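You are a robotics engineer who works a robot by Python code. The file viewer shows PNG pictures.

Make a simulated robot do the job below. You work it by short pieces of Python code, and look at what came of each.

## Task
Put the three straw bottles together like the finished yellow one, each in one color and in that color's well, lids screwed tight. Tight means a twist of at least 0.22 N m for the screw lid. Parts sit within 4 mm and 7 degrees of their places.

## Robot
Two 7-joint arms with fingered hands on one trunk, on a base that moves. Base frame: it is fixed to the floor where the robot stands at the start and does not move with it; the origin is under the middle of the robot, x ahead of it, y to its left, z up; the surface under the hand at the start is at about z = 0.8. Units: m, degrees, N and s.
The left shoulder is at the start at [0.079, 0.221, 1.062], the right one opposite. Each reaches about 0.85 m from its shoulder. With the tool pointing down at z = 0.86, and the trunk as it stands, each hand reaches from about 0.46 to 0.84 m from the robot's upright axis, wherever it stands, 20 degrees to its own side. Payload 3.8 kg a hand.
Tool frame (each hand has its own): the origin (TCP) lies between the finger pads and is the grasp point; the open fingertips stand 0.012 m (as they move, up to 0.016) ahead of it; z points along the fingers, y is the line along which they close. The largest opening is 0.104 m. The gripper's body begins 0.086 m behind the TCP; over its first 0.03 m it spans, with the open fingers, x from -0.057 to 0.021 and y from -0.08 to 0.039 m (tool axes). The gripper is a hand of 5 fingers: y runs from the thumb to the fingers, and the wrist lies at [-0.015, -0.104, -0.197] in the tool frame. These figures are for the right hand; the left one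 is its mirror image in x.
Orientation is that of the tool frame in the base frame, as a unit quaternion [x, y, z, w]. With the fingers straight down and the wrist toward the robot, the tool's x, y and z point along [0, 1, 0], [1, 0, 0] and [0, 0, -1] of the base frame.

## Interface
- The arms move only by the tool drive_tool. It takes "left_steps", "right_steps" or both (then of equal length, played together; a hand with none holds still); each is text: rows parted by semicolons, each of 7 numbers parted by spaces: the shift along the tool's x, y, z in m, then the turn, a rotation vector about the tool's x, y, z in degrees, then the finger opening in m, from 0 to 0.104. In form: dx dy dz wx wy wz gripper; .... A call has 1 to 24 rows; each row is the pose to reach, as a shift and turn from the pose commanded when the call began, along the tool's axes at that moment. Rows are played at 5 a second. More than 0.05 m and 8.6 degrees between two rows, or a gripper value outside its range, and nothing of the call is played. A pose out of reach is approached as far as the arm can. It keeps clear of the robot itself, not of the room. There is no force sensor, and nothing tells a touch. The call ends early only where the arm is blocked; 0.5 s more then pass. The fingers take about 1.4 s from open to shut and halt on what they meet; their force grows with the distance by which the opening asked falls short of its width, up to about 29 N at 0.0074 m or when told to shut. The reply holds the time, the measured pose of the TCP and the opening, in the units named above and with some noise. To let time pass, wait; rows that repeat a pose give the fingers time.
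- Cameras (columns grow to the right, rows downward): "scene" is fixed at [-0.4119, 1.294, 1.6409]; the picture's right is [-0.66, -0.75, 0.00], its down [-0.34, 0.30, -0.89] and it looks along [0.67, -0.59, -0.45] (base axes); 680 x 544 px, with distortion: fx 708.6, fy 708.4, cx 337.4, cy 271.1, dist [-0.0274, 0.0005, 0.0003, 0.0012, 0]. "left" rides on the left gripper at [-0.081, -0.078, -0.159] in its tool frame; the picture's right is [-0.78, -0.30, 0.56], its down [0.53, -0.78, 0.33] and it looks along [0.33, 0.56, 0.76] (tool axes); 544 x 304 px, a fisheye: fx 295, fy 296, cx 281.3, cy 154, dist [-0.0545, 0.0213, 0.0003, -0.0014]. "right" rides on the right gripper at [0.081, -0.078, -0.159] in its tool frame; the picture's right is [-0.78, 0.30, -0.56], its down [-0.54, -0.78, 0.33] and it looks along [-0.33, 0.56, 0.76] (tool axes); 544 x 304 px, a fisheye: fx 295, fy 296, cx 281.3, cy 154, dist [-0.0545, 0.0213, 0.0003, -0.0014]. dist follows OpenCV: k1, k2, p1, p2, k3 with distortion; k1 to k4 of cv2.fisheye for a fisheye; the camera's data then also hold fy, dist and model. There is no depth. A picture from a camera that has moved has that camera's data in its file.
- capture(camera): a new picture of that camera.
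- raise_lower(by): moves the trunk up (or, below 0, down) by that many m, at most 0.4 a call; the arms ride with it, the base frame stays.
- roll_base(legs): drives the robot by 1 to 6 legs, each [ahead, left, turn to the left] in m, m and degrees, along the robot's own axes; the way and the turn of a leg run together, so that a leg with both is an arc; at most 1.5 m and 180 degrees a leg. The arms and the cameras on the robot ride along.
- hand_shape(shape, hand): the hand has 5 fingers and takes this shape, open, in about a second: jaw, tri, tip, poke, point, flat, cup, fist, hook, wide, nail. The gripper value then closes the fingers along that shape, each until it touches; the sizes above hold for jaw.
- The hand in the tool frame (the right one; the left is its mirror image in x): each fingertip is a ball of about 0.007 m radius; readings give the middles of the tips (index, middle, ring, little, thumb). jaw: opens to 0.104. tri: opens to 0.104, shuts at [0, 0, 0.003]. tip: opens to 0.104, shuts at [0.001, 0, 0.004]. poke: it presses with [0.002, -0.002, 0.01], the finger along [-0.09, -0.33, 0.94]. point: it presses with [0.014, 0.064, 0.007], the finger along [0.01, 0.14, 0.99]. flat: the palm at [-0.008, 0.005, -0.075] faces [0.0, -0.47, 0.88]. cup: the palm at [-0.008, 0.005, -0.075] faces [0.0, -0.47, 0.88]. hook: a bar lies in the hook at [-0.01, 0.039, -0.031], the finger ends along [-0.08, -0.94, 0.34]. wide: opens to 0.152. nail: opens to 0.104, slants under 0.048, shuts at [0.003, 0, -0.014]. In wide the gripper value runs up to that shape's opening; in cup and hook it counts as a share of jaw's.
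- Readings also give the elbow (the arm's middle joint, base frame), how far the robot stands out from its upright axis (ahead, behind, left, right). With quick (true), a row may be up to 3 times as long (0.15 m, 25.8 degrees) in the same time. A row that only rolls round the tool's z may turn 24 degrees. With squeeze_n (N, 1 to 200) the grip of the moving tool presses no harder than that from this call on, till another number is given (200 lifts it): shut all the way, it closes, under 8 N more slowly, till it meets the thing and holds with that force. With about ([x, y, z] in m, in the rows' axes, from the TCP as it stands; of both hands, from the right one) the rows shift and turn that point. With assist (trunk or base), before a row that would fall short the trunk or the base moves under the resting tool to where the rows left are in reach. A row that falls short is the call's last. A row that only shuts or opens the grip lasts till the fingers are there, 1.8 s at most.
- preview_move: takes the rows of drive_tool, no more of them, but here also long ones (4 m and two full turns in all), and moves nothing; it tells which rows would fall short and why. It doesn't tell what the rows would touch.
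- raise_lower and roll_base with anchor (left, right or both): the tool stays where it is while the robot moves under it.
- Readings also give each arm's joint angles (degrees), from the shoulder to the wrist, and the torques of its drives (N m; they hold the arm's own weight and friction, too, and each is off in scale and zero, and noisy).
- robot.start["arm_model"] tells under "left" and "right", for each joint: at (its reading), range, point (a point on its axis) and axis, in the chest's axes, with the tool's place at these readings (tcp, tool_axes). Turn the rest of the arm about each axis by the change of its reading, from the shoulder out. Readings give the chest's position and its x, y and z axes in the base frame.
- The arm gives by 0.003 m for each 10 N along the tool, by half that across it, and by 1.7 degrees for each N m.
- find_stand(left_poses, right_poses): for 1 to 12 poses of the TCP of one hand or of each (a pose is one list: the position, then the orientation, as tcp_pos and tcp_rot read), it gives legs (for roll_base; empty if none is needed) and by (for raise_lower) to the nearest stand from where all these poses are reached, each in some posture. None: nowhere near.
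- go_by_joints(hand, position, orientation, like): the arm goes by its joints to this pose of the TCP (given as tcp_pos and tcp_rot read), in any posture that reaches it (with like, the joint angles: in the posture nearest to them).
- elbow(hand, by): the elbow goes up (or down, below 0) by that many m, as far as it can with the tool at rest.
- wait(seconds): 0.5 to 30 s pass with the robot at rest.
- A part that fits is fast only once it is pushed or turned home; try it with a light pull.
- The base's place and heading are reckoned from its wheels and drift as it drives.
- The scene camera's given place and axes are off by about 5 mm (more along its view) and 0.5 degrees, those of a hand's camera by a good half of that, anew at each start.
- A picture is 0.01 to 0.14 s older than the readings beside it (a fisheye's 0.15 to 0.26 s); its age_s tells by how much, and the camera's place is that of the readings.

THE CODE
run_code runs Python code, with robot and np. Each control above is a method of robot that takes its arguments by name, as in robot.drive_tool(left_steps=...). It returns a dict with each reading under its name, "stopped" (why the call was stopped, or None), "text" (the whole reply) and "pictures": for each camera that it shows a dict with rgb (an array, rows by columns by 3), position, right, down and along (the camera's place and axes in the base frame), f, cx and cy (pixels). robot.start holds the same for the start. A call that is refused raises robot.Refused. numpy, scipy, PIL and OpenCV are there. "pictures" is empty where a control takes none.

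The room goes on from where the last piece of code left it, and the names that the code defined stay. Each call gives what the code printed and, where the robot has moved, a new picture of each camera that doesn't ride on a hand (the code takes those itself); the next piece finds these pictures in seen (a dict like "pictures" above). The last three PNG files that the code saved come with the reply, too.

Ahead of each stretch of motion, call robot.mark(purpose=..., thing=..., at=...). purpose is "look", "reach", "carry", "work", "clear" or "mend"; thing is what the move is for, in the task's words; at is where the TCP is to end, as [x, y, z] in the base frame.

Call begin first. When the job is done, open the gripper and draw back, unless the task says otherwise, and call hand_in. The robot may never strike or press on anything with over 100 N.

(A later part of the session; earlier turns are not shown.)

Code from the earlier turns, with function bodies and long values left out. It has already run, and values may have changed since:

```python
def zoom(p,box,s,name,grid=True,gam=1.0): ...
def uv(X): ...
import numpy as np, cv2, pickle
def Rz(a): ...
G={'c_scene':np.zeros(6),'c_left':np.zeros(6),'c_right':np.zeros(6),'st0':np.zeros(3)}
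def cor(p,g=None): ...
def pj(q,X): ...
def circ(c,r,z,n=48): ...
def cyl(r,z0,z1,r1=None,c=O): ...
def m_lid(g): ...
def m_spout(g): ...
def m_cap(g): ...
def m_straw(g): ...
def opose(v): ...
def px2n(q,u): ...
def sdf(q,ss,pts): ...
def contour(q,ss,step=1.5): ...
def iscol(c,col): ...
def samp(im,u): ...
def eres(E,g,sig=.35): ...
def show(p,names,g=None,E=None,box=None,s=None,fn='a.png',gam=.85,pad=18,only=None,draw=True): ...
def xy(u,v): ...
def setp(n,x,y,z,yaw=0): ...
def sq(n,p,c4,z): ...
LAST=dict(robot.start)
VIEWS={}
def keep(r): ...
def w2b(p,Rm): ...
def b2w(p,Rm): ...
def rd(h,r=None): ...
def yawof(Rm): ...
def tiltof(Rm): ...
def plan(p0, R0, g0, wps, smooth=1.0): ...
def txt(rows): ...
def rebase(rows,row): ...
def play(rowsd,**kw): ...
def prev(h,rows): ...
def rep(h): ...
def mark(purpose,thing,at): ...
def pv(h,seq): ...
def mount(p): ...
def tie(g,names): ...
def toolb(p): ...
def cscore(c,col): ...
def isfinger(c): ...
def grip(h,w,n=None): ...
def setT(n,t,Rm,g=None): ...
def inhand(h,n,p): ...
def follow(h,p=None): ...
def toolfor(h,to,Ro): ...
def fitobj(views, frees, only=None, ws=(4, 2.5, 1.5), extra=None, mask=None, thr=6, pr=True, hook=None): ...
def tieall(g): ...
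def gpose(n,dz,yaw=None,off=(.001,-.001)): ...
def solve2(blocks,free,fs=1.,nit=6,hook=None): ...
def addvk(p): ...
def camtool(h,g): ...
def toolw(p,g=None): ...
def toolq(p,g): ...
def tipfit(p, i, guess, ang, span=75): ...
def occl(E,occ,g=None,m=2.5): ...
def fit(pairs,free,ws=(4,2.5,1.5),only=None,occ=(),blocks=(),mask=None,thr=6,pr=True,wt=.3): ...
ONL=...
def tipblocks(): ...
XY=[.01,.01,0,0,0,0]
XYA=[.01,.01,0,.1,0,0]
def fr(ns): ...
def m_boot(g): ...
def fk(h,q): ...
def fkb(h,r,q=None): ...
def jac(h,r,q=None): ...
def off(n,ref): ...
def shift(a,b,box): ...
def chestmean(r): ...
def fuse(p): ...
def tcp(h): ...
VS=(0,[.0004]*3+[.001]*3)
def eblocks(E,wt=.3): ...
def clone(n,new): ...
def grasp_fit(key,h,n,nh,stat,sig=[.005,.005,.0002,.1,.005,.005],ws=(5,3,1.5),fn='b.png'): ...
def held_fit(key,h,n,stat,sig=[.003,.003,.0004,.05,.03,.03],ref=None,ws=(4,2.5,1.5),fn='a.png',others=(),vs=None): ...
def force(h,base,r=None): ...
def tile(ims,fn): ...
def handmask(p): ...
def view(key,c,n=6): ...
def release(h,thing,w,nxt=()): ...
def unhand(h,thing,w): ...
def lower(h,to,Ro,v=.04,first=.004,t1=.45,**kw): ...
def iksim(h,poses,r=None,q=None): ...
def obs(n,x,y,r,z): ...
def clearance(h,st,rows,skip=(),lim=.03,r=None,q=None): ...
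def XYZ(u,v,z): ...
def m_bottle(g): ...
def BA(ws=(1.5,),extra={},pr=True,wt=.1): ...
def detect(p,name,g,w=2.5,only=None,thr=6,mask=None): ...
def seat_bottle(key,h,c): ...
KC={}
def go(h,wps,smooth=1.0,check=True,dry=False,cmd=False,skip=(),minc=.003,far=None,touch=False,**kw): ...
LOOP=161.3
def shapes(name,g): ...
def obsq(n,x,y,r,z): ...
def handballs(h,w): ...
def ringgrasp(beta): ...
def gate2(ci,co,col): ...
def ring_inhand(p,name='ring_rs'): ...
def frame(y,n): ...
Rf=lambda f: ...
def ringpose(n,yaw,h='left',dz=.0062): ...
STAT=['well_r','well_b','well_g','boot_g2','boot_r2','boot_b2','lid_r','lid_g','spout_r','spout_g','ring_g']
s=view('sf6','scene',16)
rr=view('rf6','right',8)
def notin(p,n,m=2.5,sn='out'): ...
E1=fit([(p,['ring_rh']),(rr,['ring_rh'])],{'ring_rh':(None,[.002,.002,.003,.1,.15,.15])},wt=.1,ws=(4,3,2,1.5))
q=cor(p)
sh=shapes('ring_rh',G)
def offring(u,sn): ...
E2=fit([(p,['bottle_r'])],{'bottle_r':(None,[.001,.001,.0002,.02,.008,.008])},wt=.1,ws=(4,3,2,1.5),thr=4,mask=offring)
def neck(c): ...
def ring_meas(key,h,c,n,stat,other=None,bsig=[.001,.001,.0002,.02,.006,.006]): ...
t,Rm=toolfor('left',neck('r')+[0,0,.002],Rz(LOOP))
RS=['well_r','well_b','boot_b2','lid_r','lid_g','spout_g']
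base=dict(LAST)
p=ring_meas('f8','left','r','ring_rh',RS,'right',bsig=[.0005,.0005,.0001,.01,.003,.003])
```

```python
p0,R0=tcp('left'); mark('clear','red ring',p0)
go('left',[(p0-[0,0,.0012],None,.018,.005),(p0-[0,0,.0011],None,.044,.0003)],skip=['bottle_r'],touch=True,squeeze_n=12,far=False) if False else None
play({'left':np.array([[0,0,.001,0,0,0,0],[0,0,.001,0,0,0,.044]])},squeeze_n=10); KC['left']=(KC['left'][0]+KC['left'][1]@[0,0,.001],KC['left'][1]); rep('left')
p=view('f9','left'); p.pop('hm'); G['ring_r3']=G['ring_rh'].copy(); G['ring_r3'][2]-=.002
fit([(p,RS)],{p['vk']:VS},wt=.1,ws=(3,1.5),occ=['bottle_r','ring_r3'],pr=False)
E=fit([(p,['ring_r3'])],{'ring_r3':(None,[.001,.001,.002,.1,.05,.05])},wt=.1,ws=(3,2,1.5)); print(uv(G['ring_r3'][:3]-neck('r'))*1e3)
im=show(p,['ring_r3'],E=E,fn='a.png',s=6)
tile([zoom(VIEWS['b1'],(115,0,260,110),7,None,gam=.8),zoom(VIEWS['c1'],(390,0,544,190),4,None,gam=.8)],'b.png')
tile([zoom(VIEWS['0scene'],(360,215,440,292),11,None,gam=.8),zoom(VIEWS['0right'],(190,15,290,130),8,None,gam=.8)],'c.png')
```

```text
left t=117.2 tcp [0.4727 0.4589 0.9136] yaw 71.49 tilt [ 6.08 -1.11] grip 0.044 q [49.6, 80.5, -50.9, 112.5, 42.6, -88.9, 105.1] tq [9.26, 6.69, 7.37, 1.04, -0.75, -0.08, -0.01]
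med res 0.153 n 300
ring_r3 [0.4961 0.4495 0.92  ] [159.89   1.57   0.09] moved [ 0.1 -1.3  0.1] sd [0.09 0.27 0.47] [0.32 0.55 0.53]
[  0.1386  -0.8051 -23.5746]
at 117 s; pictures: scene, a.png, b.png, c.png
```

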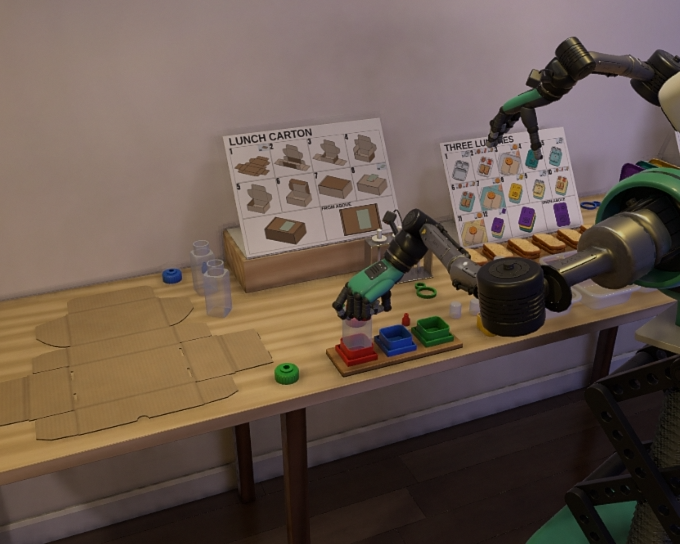

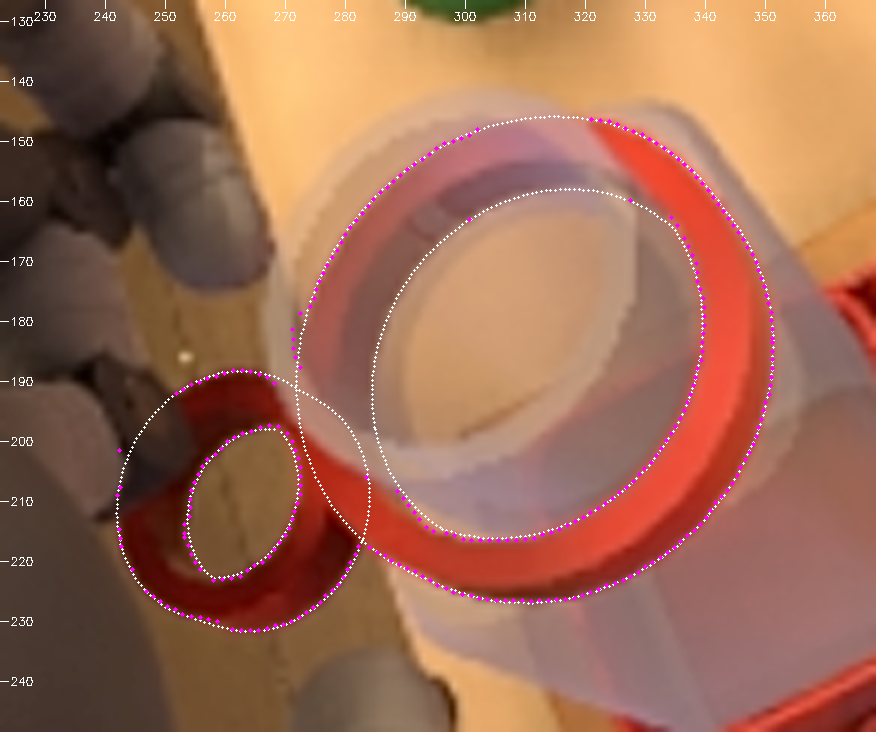

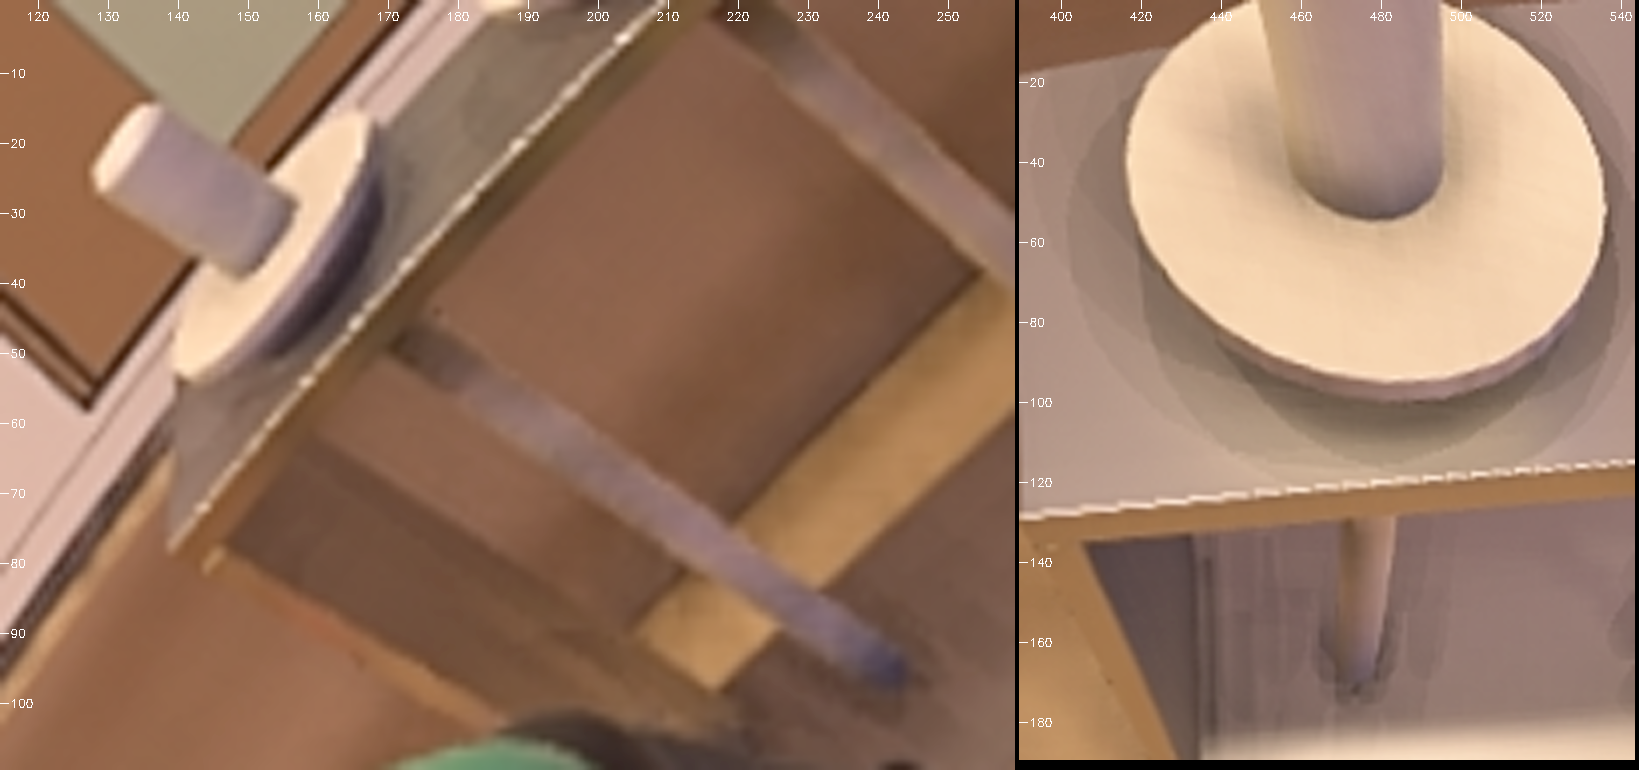

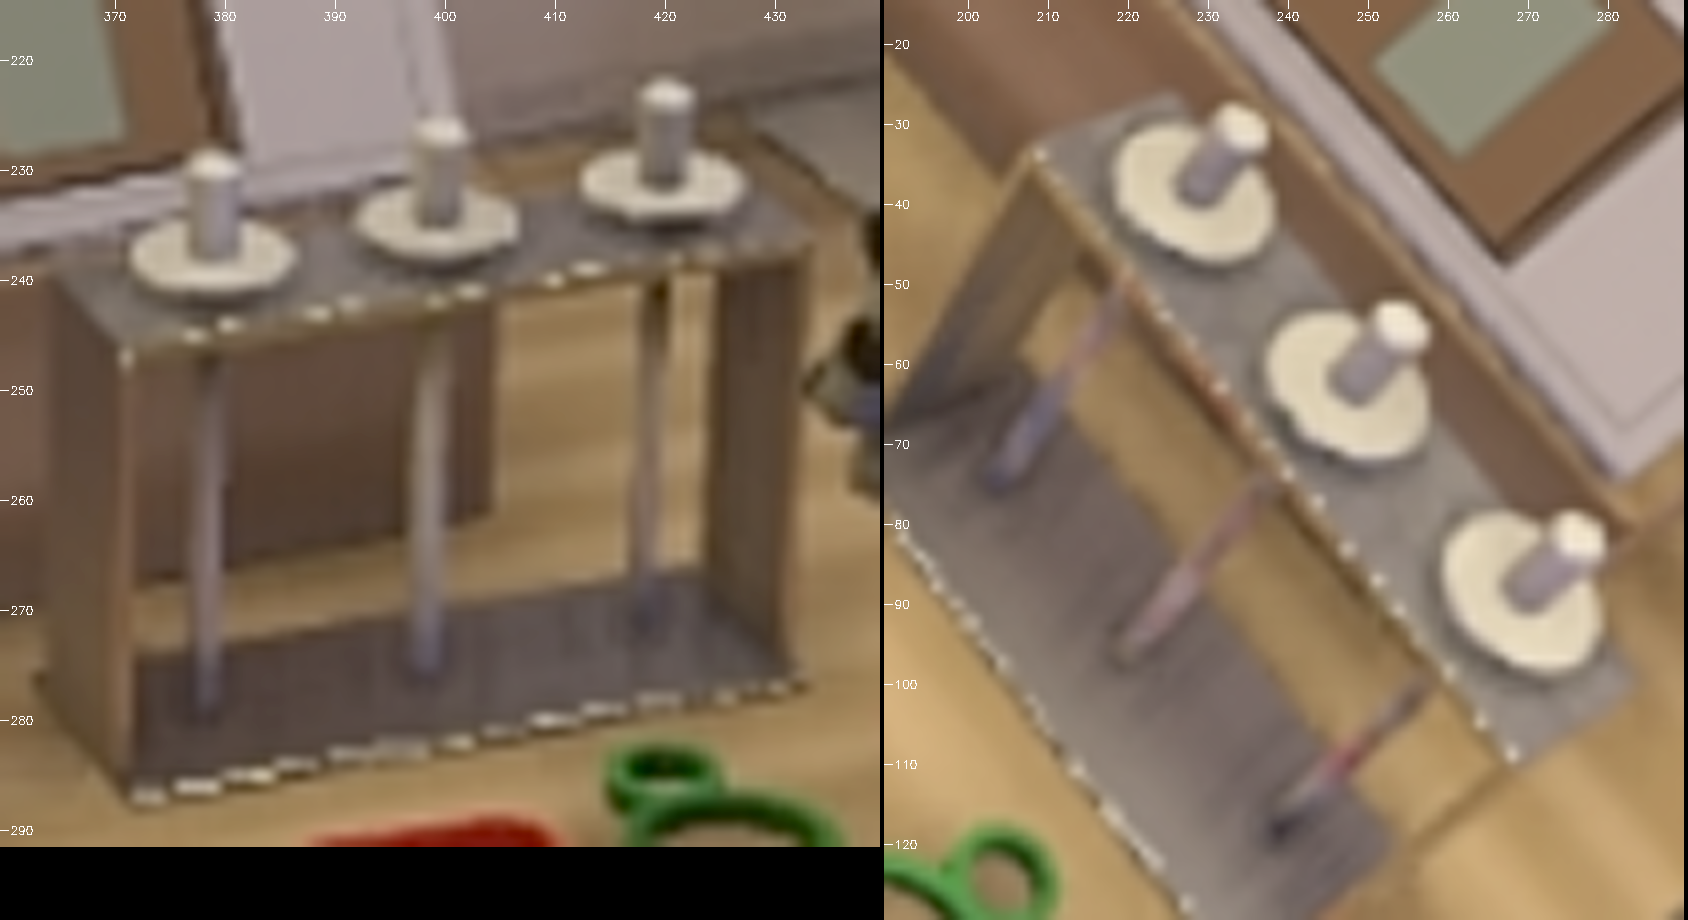

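```python
import inspect
from PIL import Image
ps=view('sg0','scene'); pl=view('g0','left'); pr_=view('rg0','right')
Image.fromarray(ps['rgb'].astype(np.uint8)).resize((1360,1088),Image.LANCZOS).save('a.png')
Image.fromarray(pl['rgb'].astype(np.uint8)).resize((1088,608),Image.LANCZOS).save('b.png')
Image.fromarray(pr_['rgb'].astype(np.uint8)).resize((1088,608),Image.LANCZOS).save('c.png')
print(ps.keys(), pl.keys())
rep('left'); rep('right')
print(LAST.keys())
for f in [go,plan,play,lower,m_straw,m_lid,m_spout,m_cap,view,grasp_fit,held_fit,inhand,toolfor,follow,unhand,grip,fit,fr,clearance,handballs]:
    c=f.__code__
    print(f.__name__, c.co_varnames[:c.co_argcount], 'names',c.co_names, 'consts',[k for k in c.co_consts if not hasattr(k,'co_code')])
```

```text
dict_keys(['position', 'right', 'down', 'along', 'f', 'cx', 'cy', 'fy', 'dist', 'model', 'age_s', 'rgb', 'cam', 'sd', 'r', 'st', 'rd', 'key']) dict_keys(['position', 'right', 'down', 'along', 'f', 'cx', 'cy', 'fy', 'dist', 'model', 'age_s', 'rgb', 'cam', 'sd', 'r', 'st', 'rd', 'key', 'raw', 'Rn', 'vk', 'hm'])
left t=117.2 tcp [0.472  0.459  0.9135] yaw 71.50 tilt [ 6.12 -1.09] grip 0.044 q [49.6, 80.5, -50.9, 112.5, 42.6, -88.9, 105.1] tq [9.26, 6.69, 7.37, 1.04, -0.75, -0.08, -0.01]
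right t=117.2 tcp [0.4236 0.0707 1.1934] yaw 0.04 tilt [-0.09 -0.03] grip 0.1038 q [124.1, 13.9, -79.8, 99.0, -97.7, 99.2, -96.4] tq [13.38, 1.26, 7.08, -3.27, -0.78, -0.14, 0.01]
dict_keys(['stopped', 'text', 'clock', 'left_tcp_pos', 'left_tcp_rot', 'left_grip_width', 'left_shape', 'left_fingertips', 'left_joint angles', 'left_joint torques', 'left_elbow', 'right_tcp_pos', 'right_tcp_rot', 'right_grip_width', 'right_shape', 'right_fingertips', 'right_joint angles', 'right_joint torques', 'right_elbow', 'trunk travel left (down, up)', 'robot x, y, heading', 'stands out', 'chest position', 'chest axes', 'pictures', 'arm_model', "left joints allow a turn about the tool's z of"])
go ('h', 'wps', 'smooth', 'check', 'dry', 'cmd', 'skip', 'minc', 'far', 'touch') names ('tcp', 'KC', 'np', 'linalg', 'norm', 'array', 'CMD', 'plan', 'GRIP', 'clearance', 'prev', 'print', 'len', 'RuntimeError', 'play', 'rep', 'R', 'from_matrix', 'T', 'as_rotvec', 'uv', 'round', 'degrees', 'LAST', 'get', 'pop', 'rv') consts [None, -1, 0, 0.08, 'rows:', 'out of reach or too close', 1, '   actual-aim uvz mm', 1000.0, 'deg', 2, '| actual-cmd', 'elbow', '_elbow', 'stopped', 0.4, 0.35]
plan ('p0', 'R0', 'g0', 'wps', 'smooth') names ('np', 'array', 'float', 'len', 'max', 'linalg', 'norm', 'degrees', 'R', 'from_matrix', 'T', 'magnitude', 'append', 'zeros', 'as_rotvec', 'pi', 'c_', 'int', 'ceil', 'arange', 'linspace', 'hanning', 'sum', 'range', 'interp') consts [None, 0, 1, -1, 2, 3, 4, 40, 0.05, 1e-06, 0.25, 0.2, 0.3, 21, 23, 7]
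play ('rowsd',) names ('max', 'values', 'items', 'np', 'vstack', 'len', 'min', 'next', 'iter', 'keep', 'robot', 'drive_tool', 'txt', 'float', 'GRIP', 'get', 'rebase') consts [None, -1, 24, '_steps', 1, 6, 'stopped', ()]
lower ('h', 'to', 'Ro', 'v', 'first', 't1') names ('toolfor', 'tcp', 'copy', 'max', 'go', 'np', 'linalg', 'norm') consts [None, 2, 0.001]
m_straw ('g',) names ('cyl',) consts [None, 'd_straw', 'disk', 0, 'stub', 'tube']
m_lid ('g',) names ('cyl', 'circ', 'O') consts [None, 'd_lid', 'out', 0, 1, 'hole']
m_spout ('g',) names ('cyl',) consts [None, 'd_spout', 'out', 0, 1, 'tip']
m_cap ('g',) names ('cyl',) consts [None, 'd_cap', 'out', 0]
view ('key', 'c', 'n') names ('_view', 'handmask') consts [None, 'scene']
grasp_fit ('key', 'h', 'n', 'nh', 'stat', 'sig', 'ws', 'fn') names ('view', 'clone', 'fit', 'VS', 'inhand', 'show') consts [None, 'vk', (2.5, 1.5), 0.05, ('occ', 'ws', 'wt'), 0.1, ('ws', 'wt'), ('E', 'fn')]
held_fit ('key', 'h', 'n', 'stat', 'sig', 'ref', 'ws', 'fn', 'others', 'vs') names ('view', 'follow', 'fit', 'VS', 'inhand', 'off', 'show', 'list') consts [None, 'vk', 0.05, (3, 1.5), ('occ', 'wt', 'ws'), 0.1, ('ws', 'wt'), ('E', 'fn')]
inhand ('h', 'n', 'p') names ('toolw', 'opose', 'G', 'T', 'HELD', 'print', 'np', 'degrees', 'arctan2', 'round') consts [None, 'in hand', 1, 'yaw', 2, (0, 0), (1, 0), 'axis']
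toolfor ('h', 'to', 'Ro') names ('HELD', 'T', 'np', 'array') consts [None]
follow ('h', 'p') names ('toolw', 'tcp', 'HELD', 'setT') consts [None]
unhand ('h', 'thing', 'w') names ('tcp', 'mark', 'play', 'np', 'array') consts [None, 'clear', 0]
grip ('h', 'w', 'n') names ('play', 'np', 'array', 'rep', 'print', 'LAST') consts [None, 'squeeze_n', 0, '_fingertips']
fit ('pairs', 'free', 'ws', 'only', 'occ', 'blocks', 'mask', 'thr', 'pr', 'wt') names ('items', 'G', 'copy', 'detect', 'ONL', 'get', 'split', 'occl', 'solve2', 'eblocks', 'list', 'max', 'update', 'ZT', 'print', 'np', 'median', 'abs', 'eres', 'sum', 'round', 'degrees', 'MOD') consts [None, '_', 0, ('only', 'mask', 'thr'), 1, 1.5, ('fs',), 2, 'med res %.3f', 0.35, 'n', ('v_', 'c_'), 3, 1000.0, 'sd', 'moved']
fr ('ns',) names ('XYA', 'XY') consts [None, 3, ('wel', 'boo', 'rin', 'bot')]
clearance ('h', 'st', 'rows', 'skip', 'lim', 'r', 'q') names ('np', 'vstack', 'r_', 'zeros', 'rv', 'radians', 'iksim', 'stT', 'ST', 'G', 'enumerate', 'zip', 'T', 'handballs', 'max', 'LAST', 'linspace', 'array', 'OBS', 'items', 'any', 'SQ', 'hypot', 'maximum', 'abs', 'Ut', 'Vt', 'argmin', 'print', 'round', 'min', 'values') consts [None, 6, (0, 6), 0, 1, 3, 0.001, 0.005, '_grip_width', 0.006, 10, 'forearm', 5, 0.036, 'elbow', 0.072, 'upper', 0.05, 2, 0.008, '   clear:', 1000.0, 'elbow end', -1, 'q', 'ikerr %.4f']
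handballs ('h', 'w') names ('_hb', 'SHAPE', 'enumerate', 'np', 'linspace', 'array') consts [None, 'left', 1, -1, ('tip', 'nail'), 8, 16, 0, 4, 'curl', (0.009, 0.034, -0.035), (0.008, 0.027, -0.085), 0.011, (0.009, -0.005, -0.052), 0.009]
at 117 s; pictures: a.png, b.png, c.png
```

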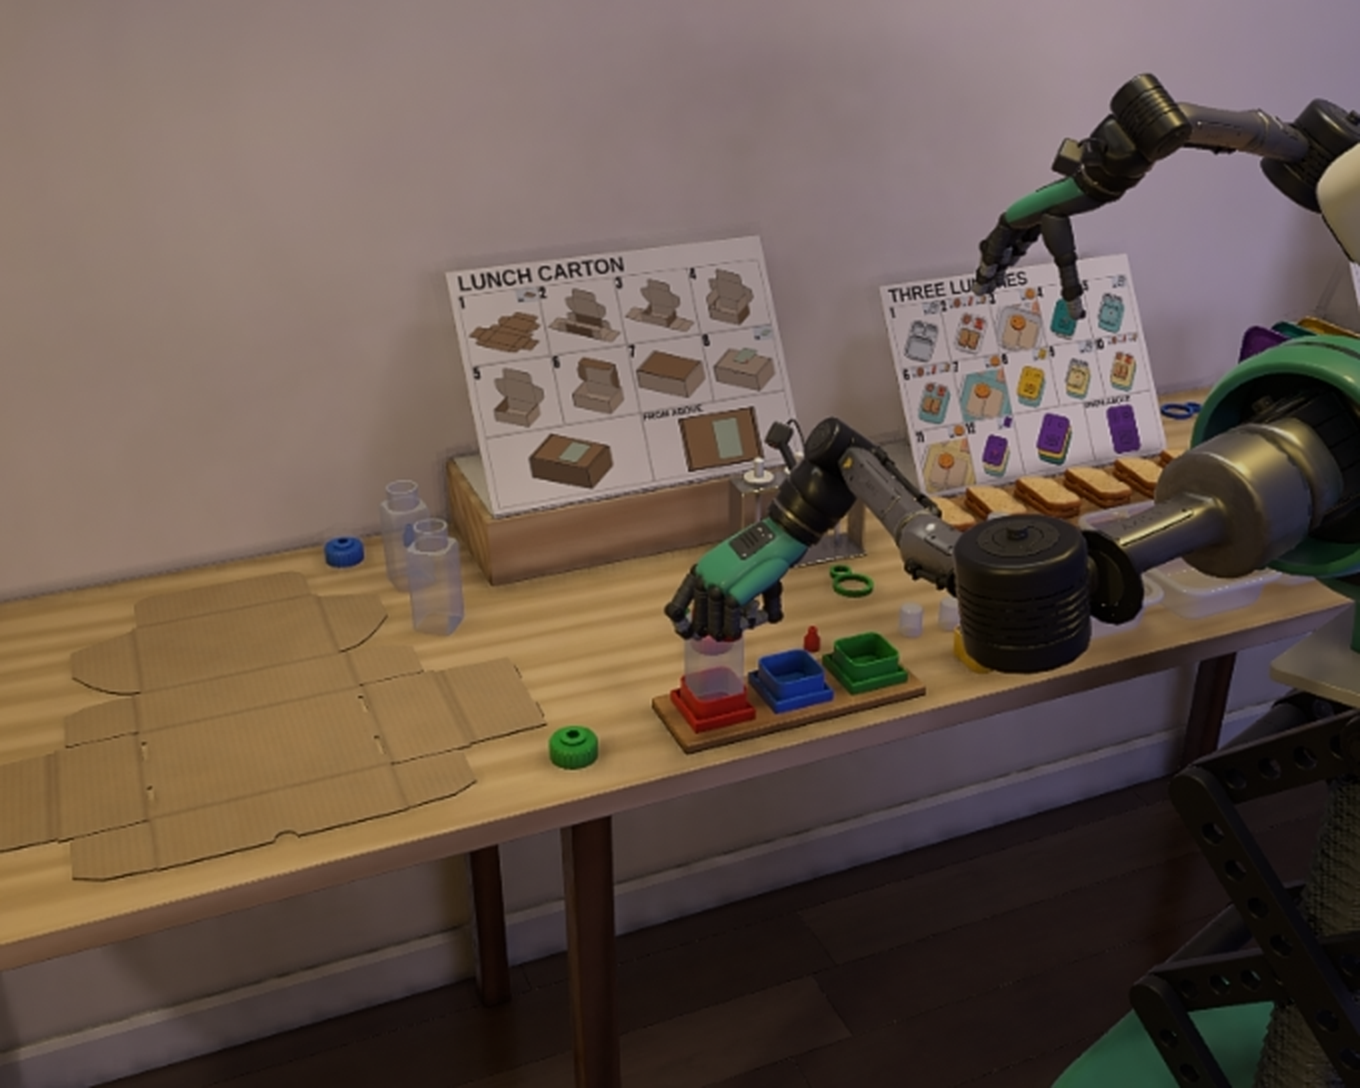

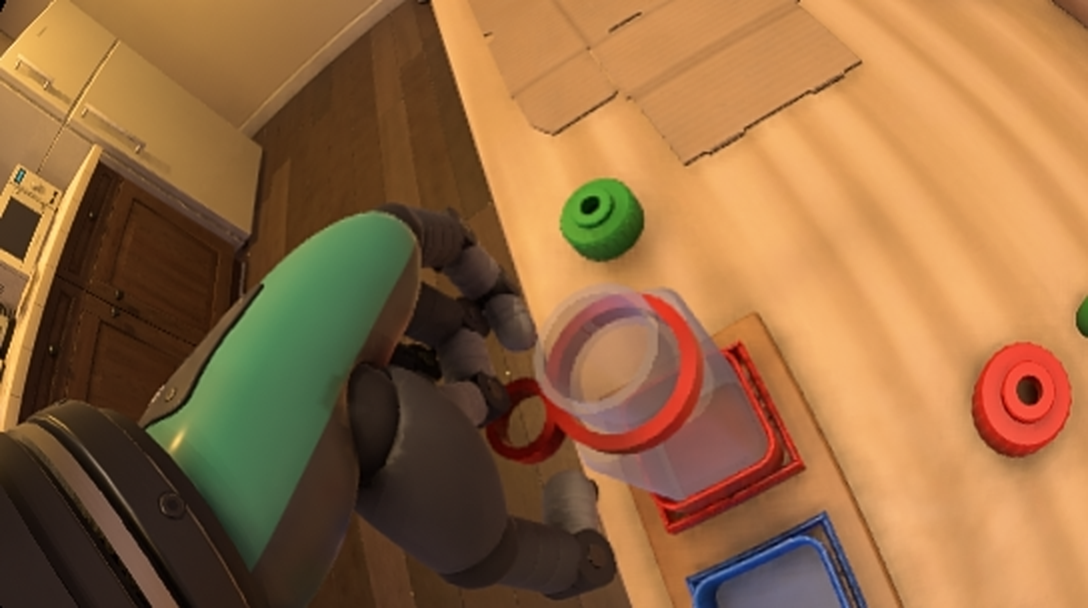

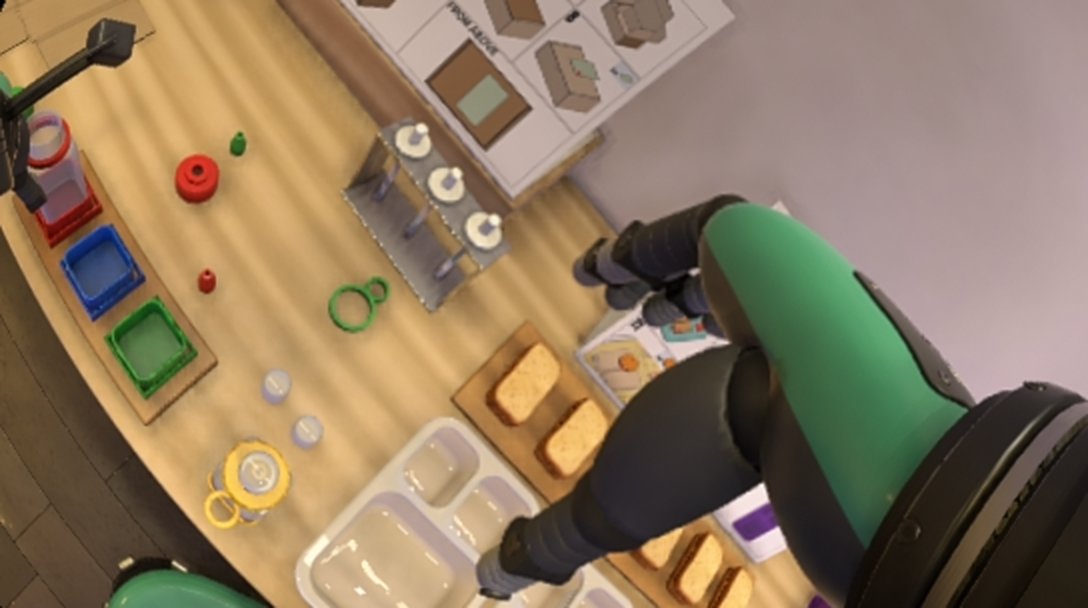

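```python
ims=[]
res=[]
for k,p in VIEWS.items():
    try:
        q=cor(p)
        X=np.array([[0.7172,0.1727,0.93],[0.6752,0.071,0.93]])
        px=pj(q,X)
        H,W=p['rgb'].shape[:2]
        d=np.linalg.norm(X[0]-np.array(q['position'] if isinstance(q,dict) and 'position' in q else p['position']))
        if 0<px[0,0]<W and 0<px[0,1]<H: res.append((round(d,3),k,px.round().tolist()))
    except Exception as e: print(k,e)
for r_ in sorted(res): print(r_)
import dis
print(type(cor(ps)), cor(ps).keys() if isinstance(cor(ps),dict) else None)
```

```text
(np.float64(0.08), 'c1', [[473.0, 12.0], [715.0, 22.0]])
(np.float64(0.08), 'c2', [[473.0, 12.0], [715.0, 22.0]])
(np.float64(0.242), 'b1', [[143.0, 28.0], [246.0, -73.0]])
(np.float64(0.242), 'b2', [[143.0, 27.0], [247.0, -74.0]])
(np.float64(0.496), '0right', [[231.0, 35.0], [271.0, 86.0]])
(np.float64(0.496), 'r5', [[231.0, 35.0], [271.0, 85.0]])
(np.float64(0.496), 'r7', [[231.0, 35.0], [271.0, 86.0]])
(np.float64(0.496), 'rd3', [[230.0, 35.0], [271.0, 86.0]])
(np.float64(0.567), 'f7o', [[208.0, 68.0], [242.0, 113.0]])
(np.float64(0.567), 'f8o', [[208.0, 68.0], [242.0, 113.0]])
(np.float64(0.567), 're3', [[208.0, 68.0], [242.0, 113.0]])
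(np.float64(0.567), 'rf6', [[208.0, 68.0], [242.0, 113.0]])
(np.float64(0.567), 'rg0', [[208.0, 68.0], [242.0, 113.0]])
(np.float64(1.744), '0scene', [[379.0, 234.0], [420.0, 228.0]])
(np.float64(1.744), 's1', [[379.0, 234.0], [420.0, 228.0]])
(np.float64(1.744), 's5', [[379.0, 234.0], [420.0, 228.0]])
(np.float64(1.744), 's6', [[379.0, 234.0], [420.0, 228.0]])
(np.float64(1.744), 'sd3', [[379.0, 234.0], [420.0, 228.0]])
(np.float64(1.744), 'se3', [[379.0, 234.0], [420.0, 228.0]])
(np.float64(1.744), 'se4', [[379.0, 234.0], [420.0, 228.0]])
(np.float64(1.744), 'se5', [[379.0, 234.0], [420.0, 228.0]])
(np.float64(1.744), 'se6', [[379.0, 234.0], [420.0, 228.0]])
(np.float64(1.744), 'se7', [[379.0, 234.0], [420.0, 228.0]])
(np.float64(1.744), 'sf2', [[379.0, 234.0], [420.0, 228.0]])
(np.float64(1.744), 'sf3', [[379.0, 234.0], [420.0, 228.0]])
(np.float64(1.744), 'sf5', [[379.0, 234.0], [420.0, 228.0]])
(np.float64(1.744), 'sf6', [[379.0, 234.0], [420.0, 228.0]])
(np.float64(1.744), 'sg0', [[379.0, 234.0], [420.0, 228.0]])
<class 'dict'> dict_keys(['position', 'right', 'down', 'along', 'f', 'cx', 'cy', 'fy', 'dist', 'model', 'age_s', 'rgb', 'cam', 'sd', 'r', 'st', 'rd', 'key', 'Rn', 'Rt'])
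at 117 s; pictures: none, as the robot has not moved
```

```python
def crop(p,box,s,gam=0.9):
    a=np.clip(p['rgb'],0,255)/255.
    a=(a**gam*255).astype(np.uint8)
    im=Image.fromarray(a).crop(box)
    return im.resize((int(im.width*s),int(im.height*s)),Image.BICUBIC)
def row(ims,fn):
    W=sum(i.width for i in ims)+6*len(ims); H=max(i.height for i in ims)
    o=Image.new('RGB',(W,H)); x=0
    for i in ims: o.paste(i,(x,0)); x+=i.width+6
    o.save(fn)
row([crop(VIEWS['c1'],(344,0,544,200),4),crop(VIEWS['b1'],(80,0,240,140),5)],'a.png')
row([crop(VIEWS['s1'],(355,215,445,295),10),crop(VIEWS['rg0'],(165,50,265,160),7)],'b.png')
row([crop(VIEWS['r5'],(180,15,300,135),8)],'c.png')
```

```text
at 117 s; pictures: a.png, b.png, c.png
```

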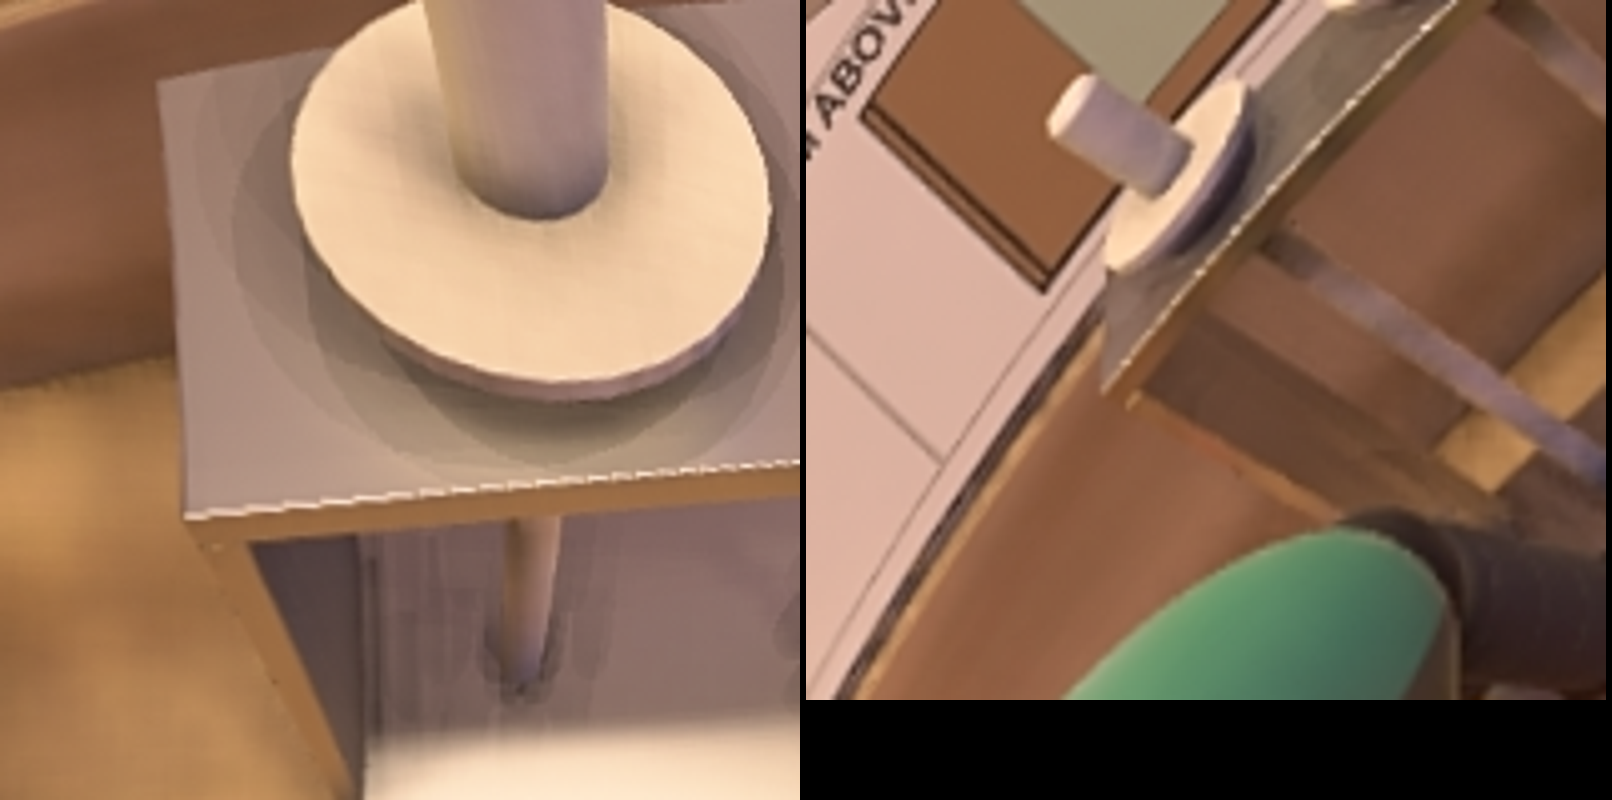

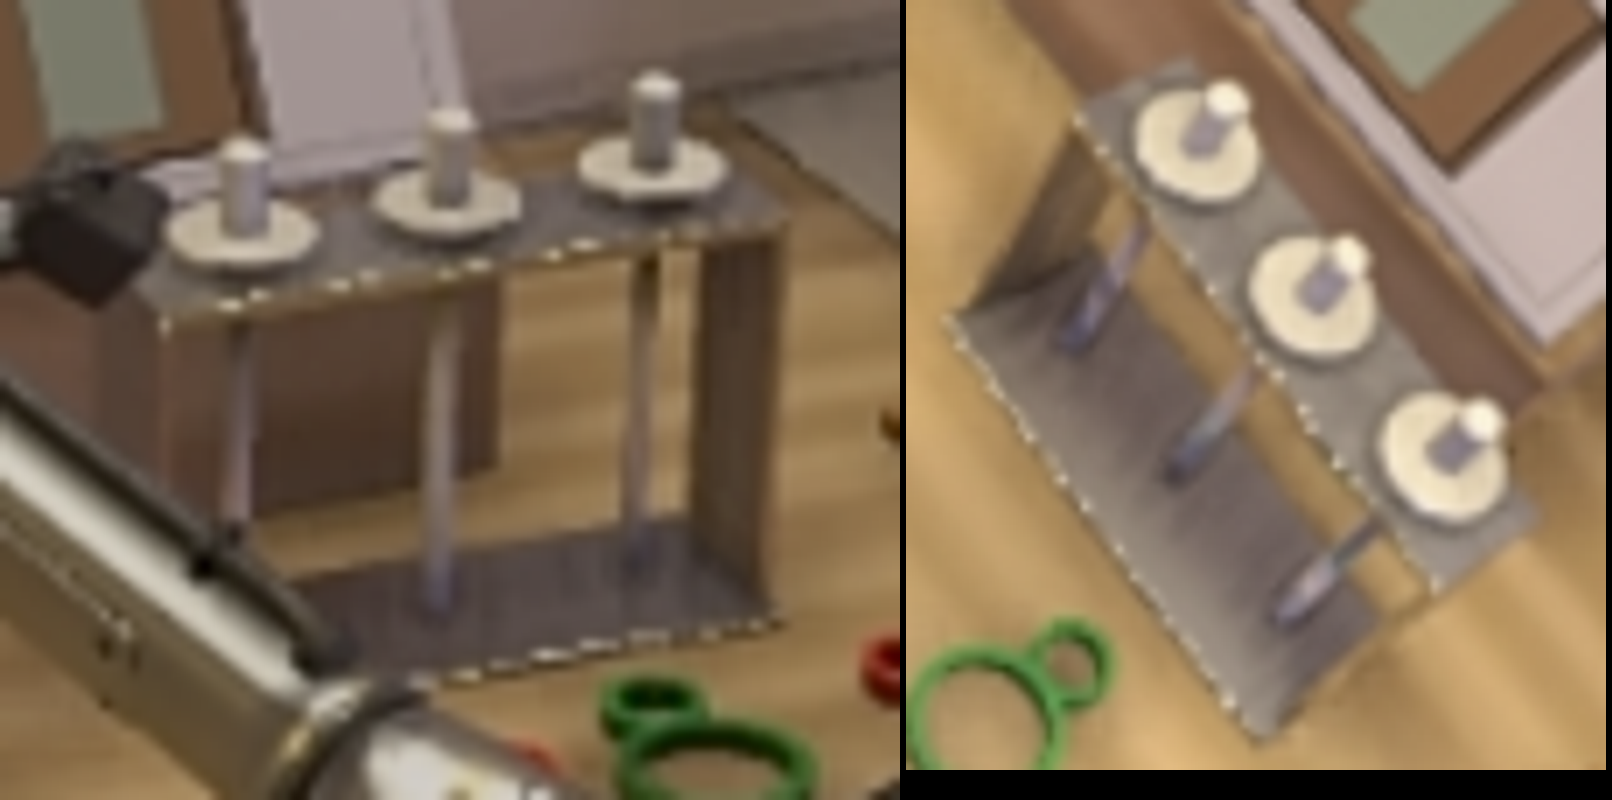

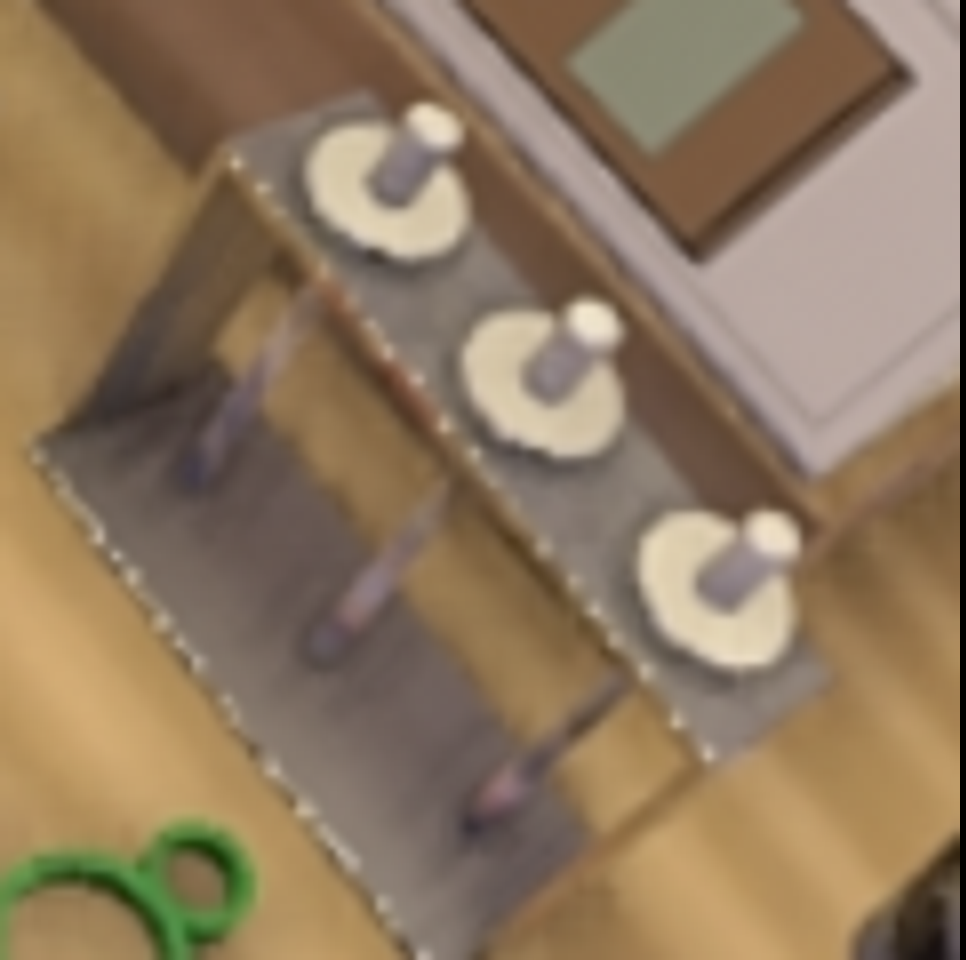

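```python
import dis, io
def sdis(f):
    s=io.StringIO(); dis.dis(f,file=s); 
    out=[]
    for l in s.getvalue().splitlines():
        w=l.split()
        if not w: continue
        op=[x for x in w if x.isupper() and len(x)>3]
        if not op: continue
        arg=l[l.find('(')+1:l.rfind(')')] if '(' in l else (w[-1] if w[-1]!=op[0] else '')
        o=op[0]
        if o in('RESUME','PRECALL','PUSH_NULL','CACHE'): continue
        short={'LOAD_FAST':'','LOAD_GLOBAL':'','LOAD_CONST':'#','STORE_FAST':'->','LOAD_ATTR':'.','LOAD_METHOD':'.','BINARY_SUBSCR':'[]','BINARY_OP':'op','CALL':'call','LOAD_DEREF':''}.get(o,o+':')
        out.append(short+arg.replace('NULL + ','').replace(' + NULL',''))
    return ' '.join(out)
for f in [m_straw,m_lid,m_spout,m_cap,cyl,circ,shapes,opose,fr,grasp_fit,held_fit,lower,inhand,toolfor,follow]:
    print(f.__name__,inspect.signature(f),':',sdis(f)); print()
print(ONL, XY, XYA, VS, STAT)
```

```text
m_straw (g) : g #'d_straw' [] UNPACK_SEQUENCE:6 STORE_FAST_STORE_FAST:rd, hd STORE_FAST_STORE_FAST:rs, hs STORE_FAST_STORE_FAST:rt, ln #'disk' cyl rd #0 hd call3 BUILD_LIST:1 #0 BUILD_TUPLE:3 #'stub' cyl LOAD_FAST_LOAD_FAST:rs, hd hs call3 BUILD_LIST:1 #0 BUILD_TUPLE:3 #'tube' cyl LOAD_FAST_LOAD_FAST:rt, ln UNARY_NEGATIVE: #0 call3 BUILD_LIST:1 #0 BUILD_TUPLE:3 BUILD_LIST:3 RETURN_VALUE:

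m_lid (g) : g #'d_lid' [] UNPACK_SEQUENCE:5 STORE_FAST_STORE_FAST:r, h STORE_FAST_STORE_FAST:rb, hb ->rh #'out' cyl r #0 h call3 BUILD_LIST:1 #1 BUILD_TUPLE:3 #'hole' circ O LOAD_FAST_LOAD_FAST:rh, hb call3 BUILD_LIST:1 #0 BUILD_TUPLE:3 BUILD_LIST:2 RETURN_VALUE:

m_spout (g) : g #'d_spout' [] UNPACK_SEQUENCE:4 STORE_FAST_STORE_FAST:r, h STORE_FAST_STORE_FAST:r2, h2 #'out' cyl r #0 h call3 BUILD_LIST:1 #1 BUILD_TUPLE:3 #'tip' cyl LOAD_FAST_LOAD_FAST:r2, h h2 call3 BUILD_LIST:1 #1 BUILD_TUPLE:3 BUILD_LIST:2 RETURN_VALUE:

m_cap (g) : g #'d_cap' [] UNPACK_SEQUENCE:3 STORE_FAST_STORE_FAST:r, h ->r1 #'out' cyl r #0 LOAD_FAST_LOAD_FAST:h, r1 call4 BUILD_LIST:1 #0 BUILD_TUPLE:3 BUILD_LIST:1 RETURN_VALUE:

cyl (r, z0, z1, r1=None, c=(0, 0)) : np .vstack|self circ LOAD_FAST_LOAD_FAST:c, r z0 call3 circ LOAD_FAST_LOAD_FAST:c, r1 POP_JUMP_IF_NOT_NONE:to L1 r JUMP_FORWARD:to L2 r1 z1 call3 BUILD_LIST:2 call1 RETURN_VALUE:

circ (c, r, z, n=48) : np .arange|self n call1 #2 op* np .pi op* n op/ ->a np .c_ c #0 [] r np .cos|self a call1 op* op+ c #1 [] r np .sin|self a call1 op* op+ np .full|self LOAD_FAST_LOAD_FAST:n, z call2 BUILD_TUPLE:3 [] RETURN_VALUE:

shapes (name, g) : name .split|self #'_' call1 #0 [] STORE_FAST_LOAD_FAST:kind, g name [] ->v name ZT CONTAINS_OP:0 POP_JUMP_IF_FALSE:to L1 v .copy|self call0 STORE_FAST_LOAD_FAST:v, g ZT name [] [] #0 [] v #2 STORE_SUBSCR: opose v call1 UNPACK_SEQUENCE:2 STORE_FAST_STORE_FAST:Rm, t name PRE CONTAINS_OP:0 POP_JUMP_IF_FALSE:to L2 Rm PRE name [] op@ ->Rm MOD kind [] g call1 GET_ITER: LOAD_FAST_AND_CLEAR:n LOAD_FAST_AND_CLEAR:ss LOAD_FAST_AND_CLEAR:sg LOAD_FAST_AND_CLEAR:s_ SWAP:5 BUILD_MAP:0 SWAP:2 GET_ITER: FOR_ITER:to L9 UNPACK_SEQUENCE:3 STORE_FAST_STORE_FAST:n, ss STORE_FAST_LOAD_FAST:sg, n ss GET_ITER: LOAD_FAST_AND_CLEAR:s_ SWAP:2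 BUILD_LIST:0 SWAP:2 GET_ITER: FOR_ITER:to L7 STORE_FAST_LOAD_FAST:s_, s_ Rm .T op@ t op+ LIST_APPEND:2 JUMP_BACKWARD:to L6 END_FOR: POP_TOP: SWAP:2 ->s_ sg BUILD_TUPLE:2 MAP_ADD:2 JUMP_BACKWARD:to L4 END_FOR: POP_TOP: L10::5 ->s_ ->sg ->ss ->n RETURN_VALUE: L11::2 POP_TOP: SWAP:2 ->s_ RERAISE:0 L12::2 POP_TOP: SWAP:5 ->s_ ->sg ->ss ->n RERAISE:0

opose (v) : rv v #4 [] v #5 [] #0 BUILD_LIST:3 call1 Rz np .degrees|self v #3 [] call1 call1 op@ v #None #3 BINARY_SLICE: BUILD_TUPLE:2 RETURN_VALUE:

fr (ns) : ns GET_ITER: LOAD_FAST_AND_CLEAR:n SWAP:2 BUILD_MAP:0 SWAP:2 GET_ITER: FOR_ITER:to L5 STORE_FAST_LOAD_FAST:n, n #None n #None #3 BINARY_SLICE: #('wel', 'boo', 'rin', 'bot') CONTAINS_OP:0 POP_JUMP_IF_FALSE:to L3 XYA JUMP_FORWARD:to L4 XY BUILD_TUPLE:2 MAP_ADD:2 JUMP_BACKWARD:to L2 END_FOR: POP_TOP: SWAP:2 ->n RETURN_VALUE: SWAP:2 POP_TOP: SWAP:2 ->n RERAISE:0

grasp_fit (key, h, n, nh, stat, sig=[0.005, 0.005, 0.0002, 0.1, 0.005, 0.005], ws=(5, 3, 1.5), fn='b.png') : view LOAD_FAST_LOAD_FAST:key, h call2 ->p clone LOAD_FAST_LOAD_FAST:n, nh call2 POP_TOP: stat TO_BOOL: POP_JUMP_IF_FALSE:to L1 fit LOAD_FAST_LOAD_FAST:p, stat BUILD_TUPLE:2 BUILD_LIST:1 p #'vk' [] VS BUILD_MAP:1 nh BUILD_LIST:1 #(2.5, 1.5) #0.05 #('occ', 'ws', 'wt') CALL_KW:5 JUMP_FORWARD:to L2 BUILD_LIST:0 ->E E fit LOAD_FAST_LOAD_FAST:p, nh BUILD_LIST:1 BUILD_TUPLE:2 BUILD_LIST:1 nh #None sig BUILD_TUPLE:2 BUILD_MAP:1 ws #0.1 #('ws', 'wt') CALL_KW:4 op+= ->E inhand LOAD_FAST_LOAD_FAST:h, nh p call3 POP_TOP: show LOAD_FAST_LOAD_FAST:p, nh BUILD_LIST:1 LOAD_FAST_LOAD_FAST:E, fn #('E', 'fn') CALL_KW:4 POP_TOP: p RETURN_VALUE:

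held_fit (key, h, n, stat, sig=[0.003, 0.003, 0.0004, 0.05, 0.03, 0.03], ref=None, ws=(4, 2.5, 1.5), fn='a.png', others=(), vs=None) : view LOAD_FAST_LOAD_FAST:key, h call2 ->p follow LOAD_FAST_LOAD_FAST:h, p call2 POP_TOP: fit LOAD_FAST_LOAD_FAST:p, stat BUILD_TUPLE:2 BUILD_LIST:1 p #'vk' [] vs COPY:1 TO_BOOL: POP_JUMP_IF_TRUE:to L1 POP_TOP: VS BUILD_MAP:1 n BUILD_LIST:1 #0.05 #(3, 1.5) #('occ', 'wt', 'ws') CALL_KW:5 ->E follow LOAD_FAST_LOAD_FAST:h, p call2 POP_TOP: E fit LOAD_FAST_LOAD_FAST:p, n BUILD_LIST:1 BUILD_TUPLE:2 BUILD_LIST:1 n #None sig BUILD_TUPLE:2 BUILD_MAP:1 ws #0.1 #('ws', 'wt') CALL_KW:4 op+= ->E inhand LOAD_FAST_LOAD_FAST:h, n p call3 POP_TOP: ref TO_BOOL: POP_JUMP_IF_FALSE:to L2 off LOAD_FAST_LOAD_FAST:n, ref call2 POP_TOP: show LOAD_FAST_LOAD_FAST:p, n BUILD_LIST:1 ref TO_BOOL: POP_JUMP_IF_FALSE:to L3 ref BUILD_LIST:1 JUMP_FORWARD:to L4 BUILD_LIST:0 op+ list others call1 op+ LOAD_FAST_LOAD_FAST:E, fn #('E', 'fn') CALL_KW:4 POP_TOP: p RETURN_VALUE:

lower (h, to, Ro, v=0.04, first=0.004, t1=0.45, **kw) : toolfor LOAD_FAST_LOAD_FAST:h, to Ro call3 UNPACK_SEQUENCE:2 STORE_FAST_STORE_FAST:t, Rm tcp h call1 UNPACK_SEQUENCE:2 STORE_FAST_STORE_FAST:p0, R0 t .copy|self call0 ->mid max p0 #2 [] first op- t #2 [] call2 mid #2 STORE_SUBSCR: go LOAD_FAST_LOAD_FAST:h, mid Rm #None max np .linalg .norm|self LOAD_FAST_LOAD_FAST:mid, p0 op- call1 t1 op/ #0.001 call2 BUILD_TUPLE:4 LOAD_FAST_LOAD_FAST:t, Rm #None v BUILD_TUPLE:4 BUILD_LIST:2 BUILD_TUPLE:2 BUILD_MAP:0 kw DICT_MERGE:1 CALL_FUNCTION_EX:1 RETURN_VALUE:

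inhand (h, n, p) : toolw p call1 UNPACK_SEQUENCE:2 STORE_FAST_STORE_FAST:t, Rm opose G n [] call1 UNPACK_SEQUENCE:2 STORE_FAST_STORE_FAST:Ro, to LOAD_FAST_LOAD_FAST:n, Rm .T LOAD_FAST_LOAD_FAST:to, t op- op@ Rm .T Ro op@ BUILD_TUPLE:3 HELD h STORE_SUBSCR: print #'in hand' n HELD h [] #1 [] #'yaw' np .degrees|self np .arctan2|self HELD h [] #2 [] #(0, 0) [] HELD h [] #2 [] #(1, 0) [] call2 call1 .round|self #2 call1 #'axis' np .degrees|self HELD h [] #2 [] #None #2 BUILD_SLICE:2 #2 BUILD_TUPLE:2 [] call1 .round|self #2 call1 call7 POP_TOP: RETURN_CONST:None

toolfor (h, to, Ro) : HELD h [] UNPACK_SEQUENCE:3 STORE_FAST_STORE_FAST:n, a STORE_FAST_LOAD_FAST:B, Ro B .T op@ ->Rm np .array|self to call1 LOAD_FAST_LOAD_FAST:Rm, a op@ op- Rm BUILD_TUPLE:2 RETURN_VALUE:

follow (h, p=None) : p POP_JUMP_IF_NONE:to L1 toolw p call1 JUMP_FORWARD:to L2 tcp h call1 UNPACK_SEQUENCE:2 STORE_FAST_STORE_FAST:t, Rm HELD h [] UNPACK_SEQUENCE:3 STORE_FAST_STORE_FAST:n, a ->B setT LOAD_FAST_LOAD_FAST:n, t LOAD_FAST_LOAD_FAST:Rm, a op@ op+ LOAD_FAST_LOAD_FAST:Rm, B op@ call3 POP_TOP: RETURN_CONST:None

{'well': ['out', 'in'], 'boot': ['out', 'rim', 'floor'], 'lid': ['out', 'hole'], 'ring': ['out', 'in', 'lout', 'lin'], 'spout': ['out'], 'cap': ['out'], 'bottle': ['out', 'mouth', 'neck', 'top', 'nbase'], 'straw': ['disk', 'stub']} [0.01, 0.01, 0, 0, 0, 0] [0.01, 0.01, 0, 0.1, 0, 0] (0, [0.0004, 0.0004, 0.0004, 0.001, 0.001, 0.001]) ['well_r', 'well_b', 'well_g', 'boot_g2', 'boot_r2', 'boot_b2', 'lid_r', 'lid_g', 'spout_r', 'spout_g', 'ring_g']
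at 117 s; pictures: none, as the robot has not moved
```

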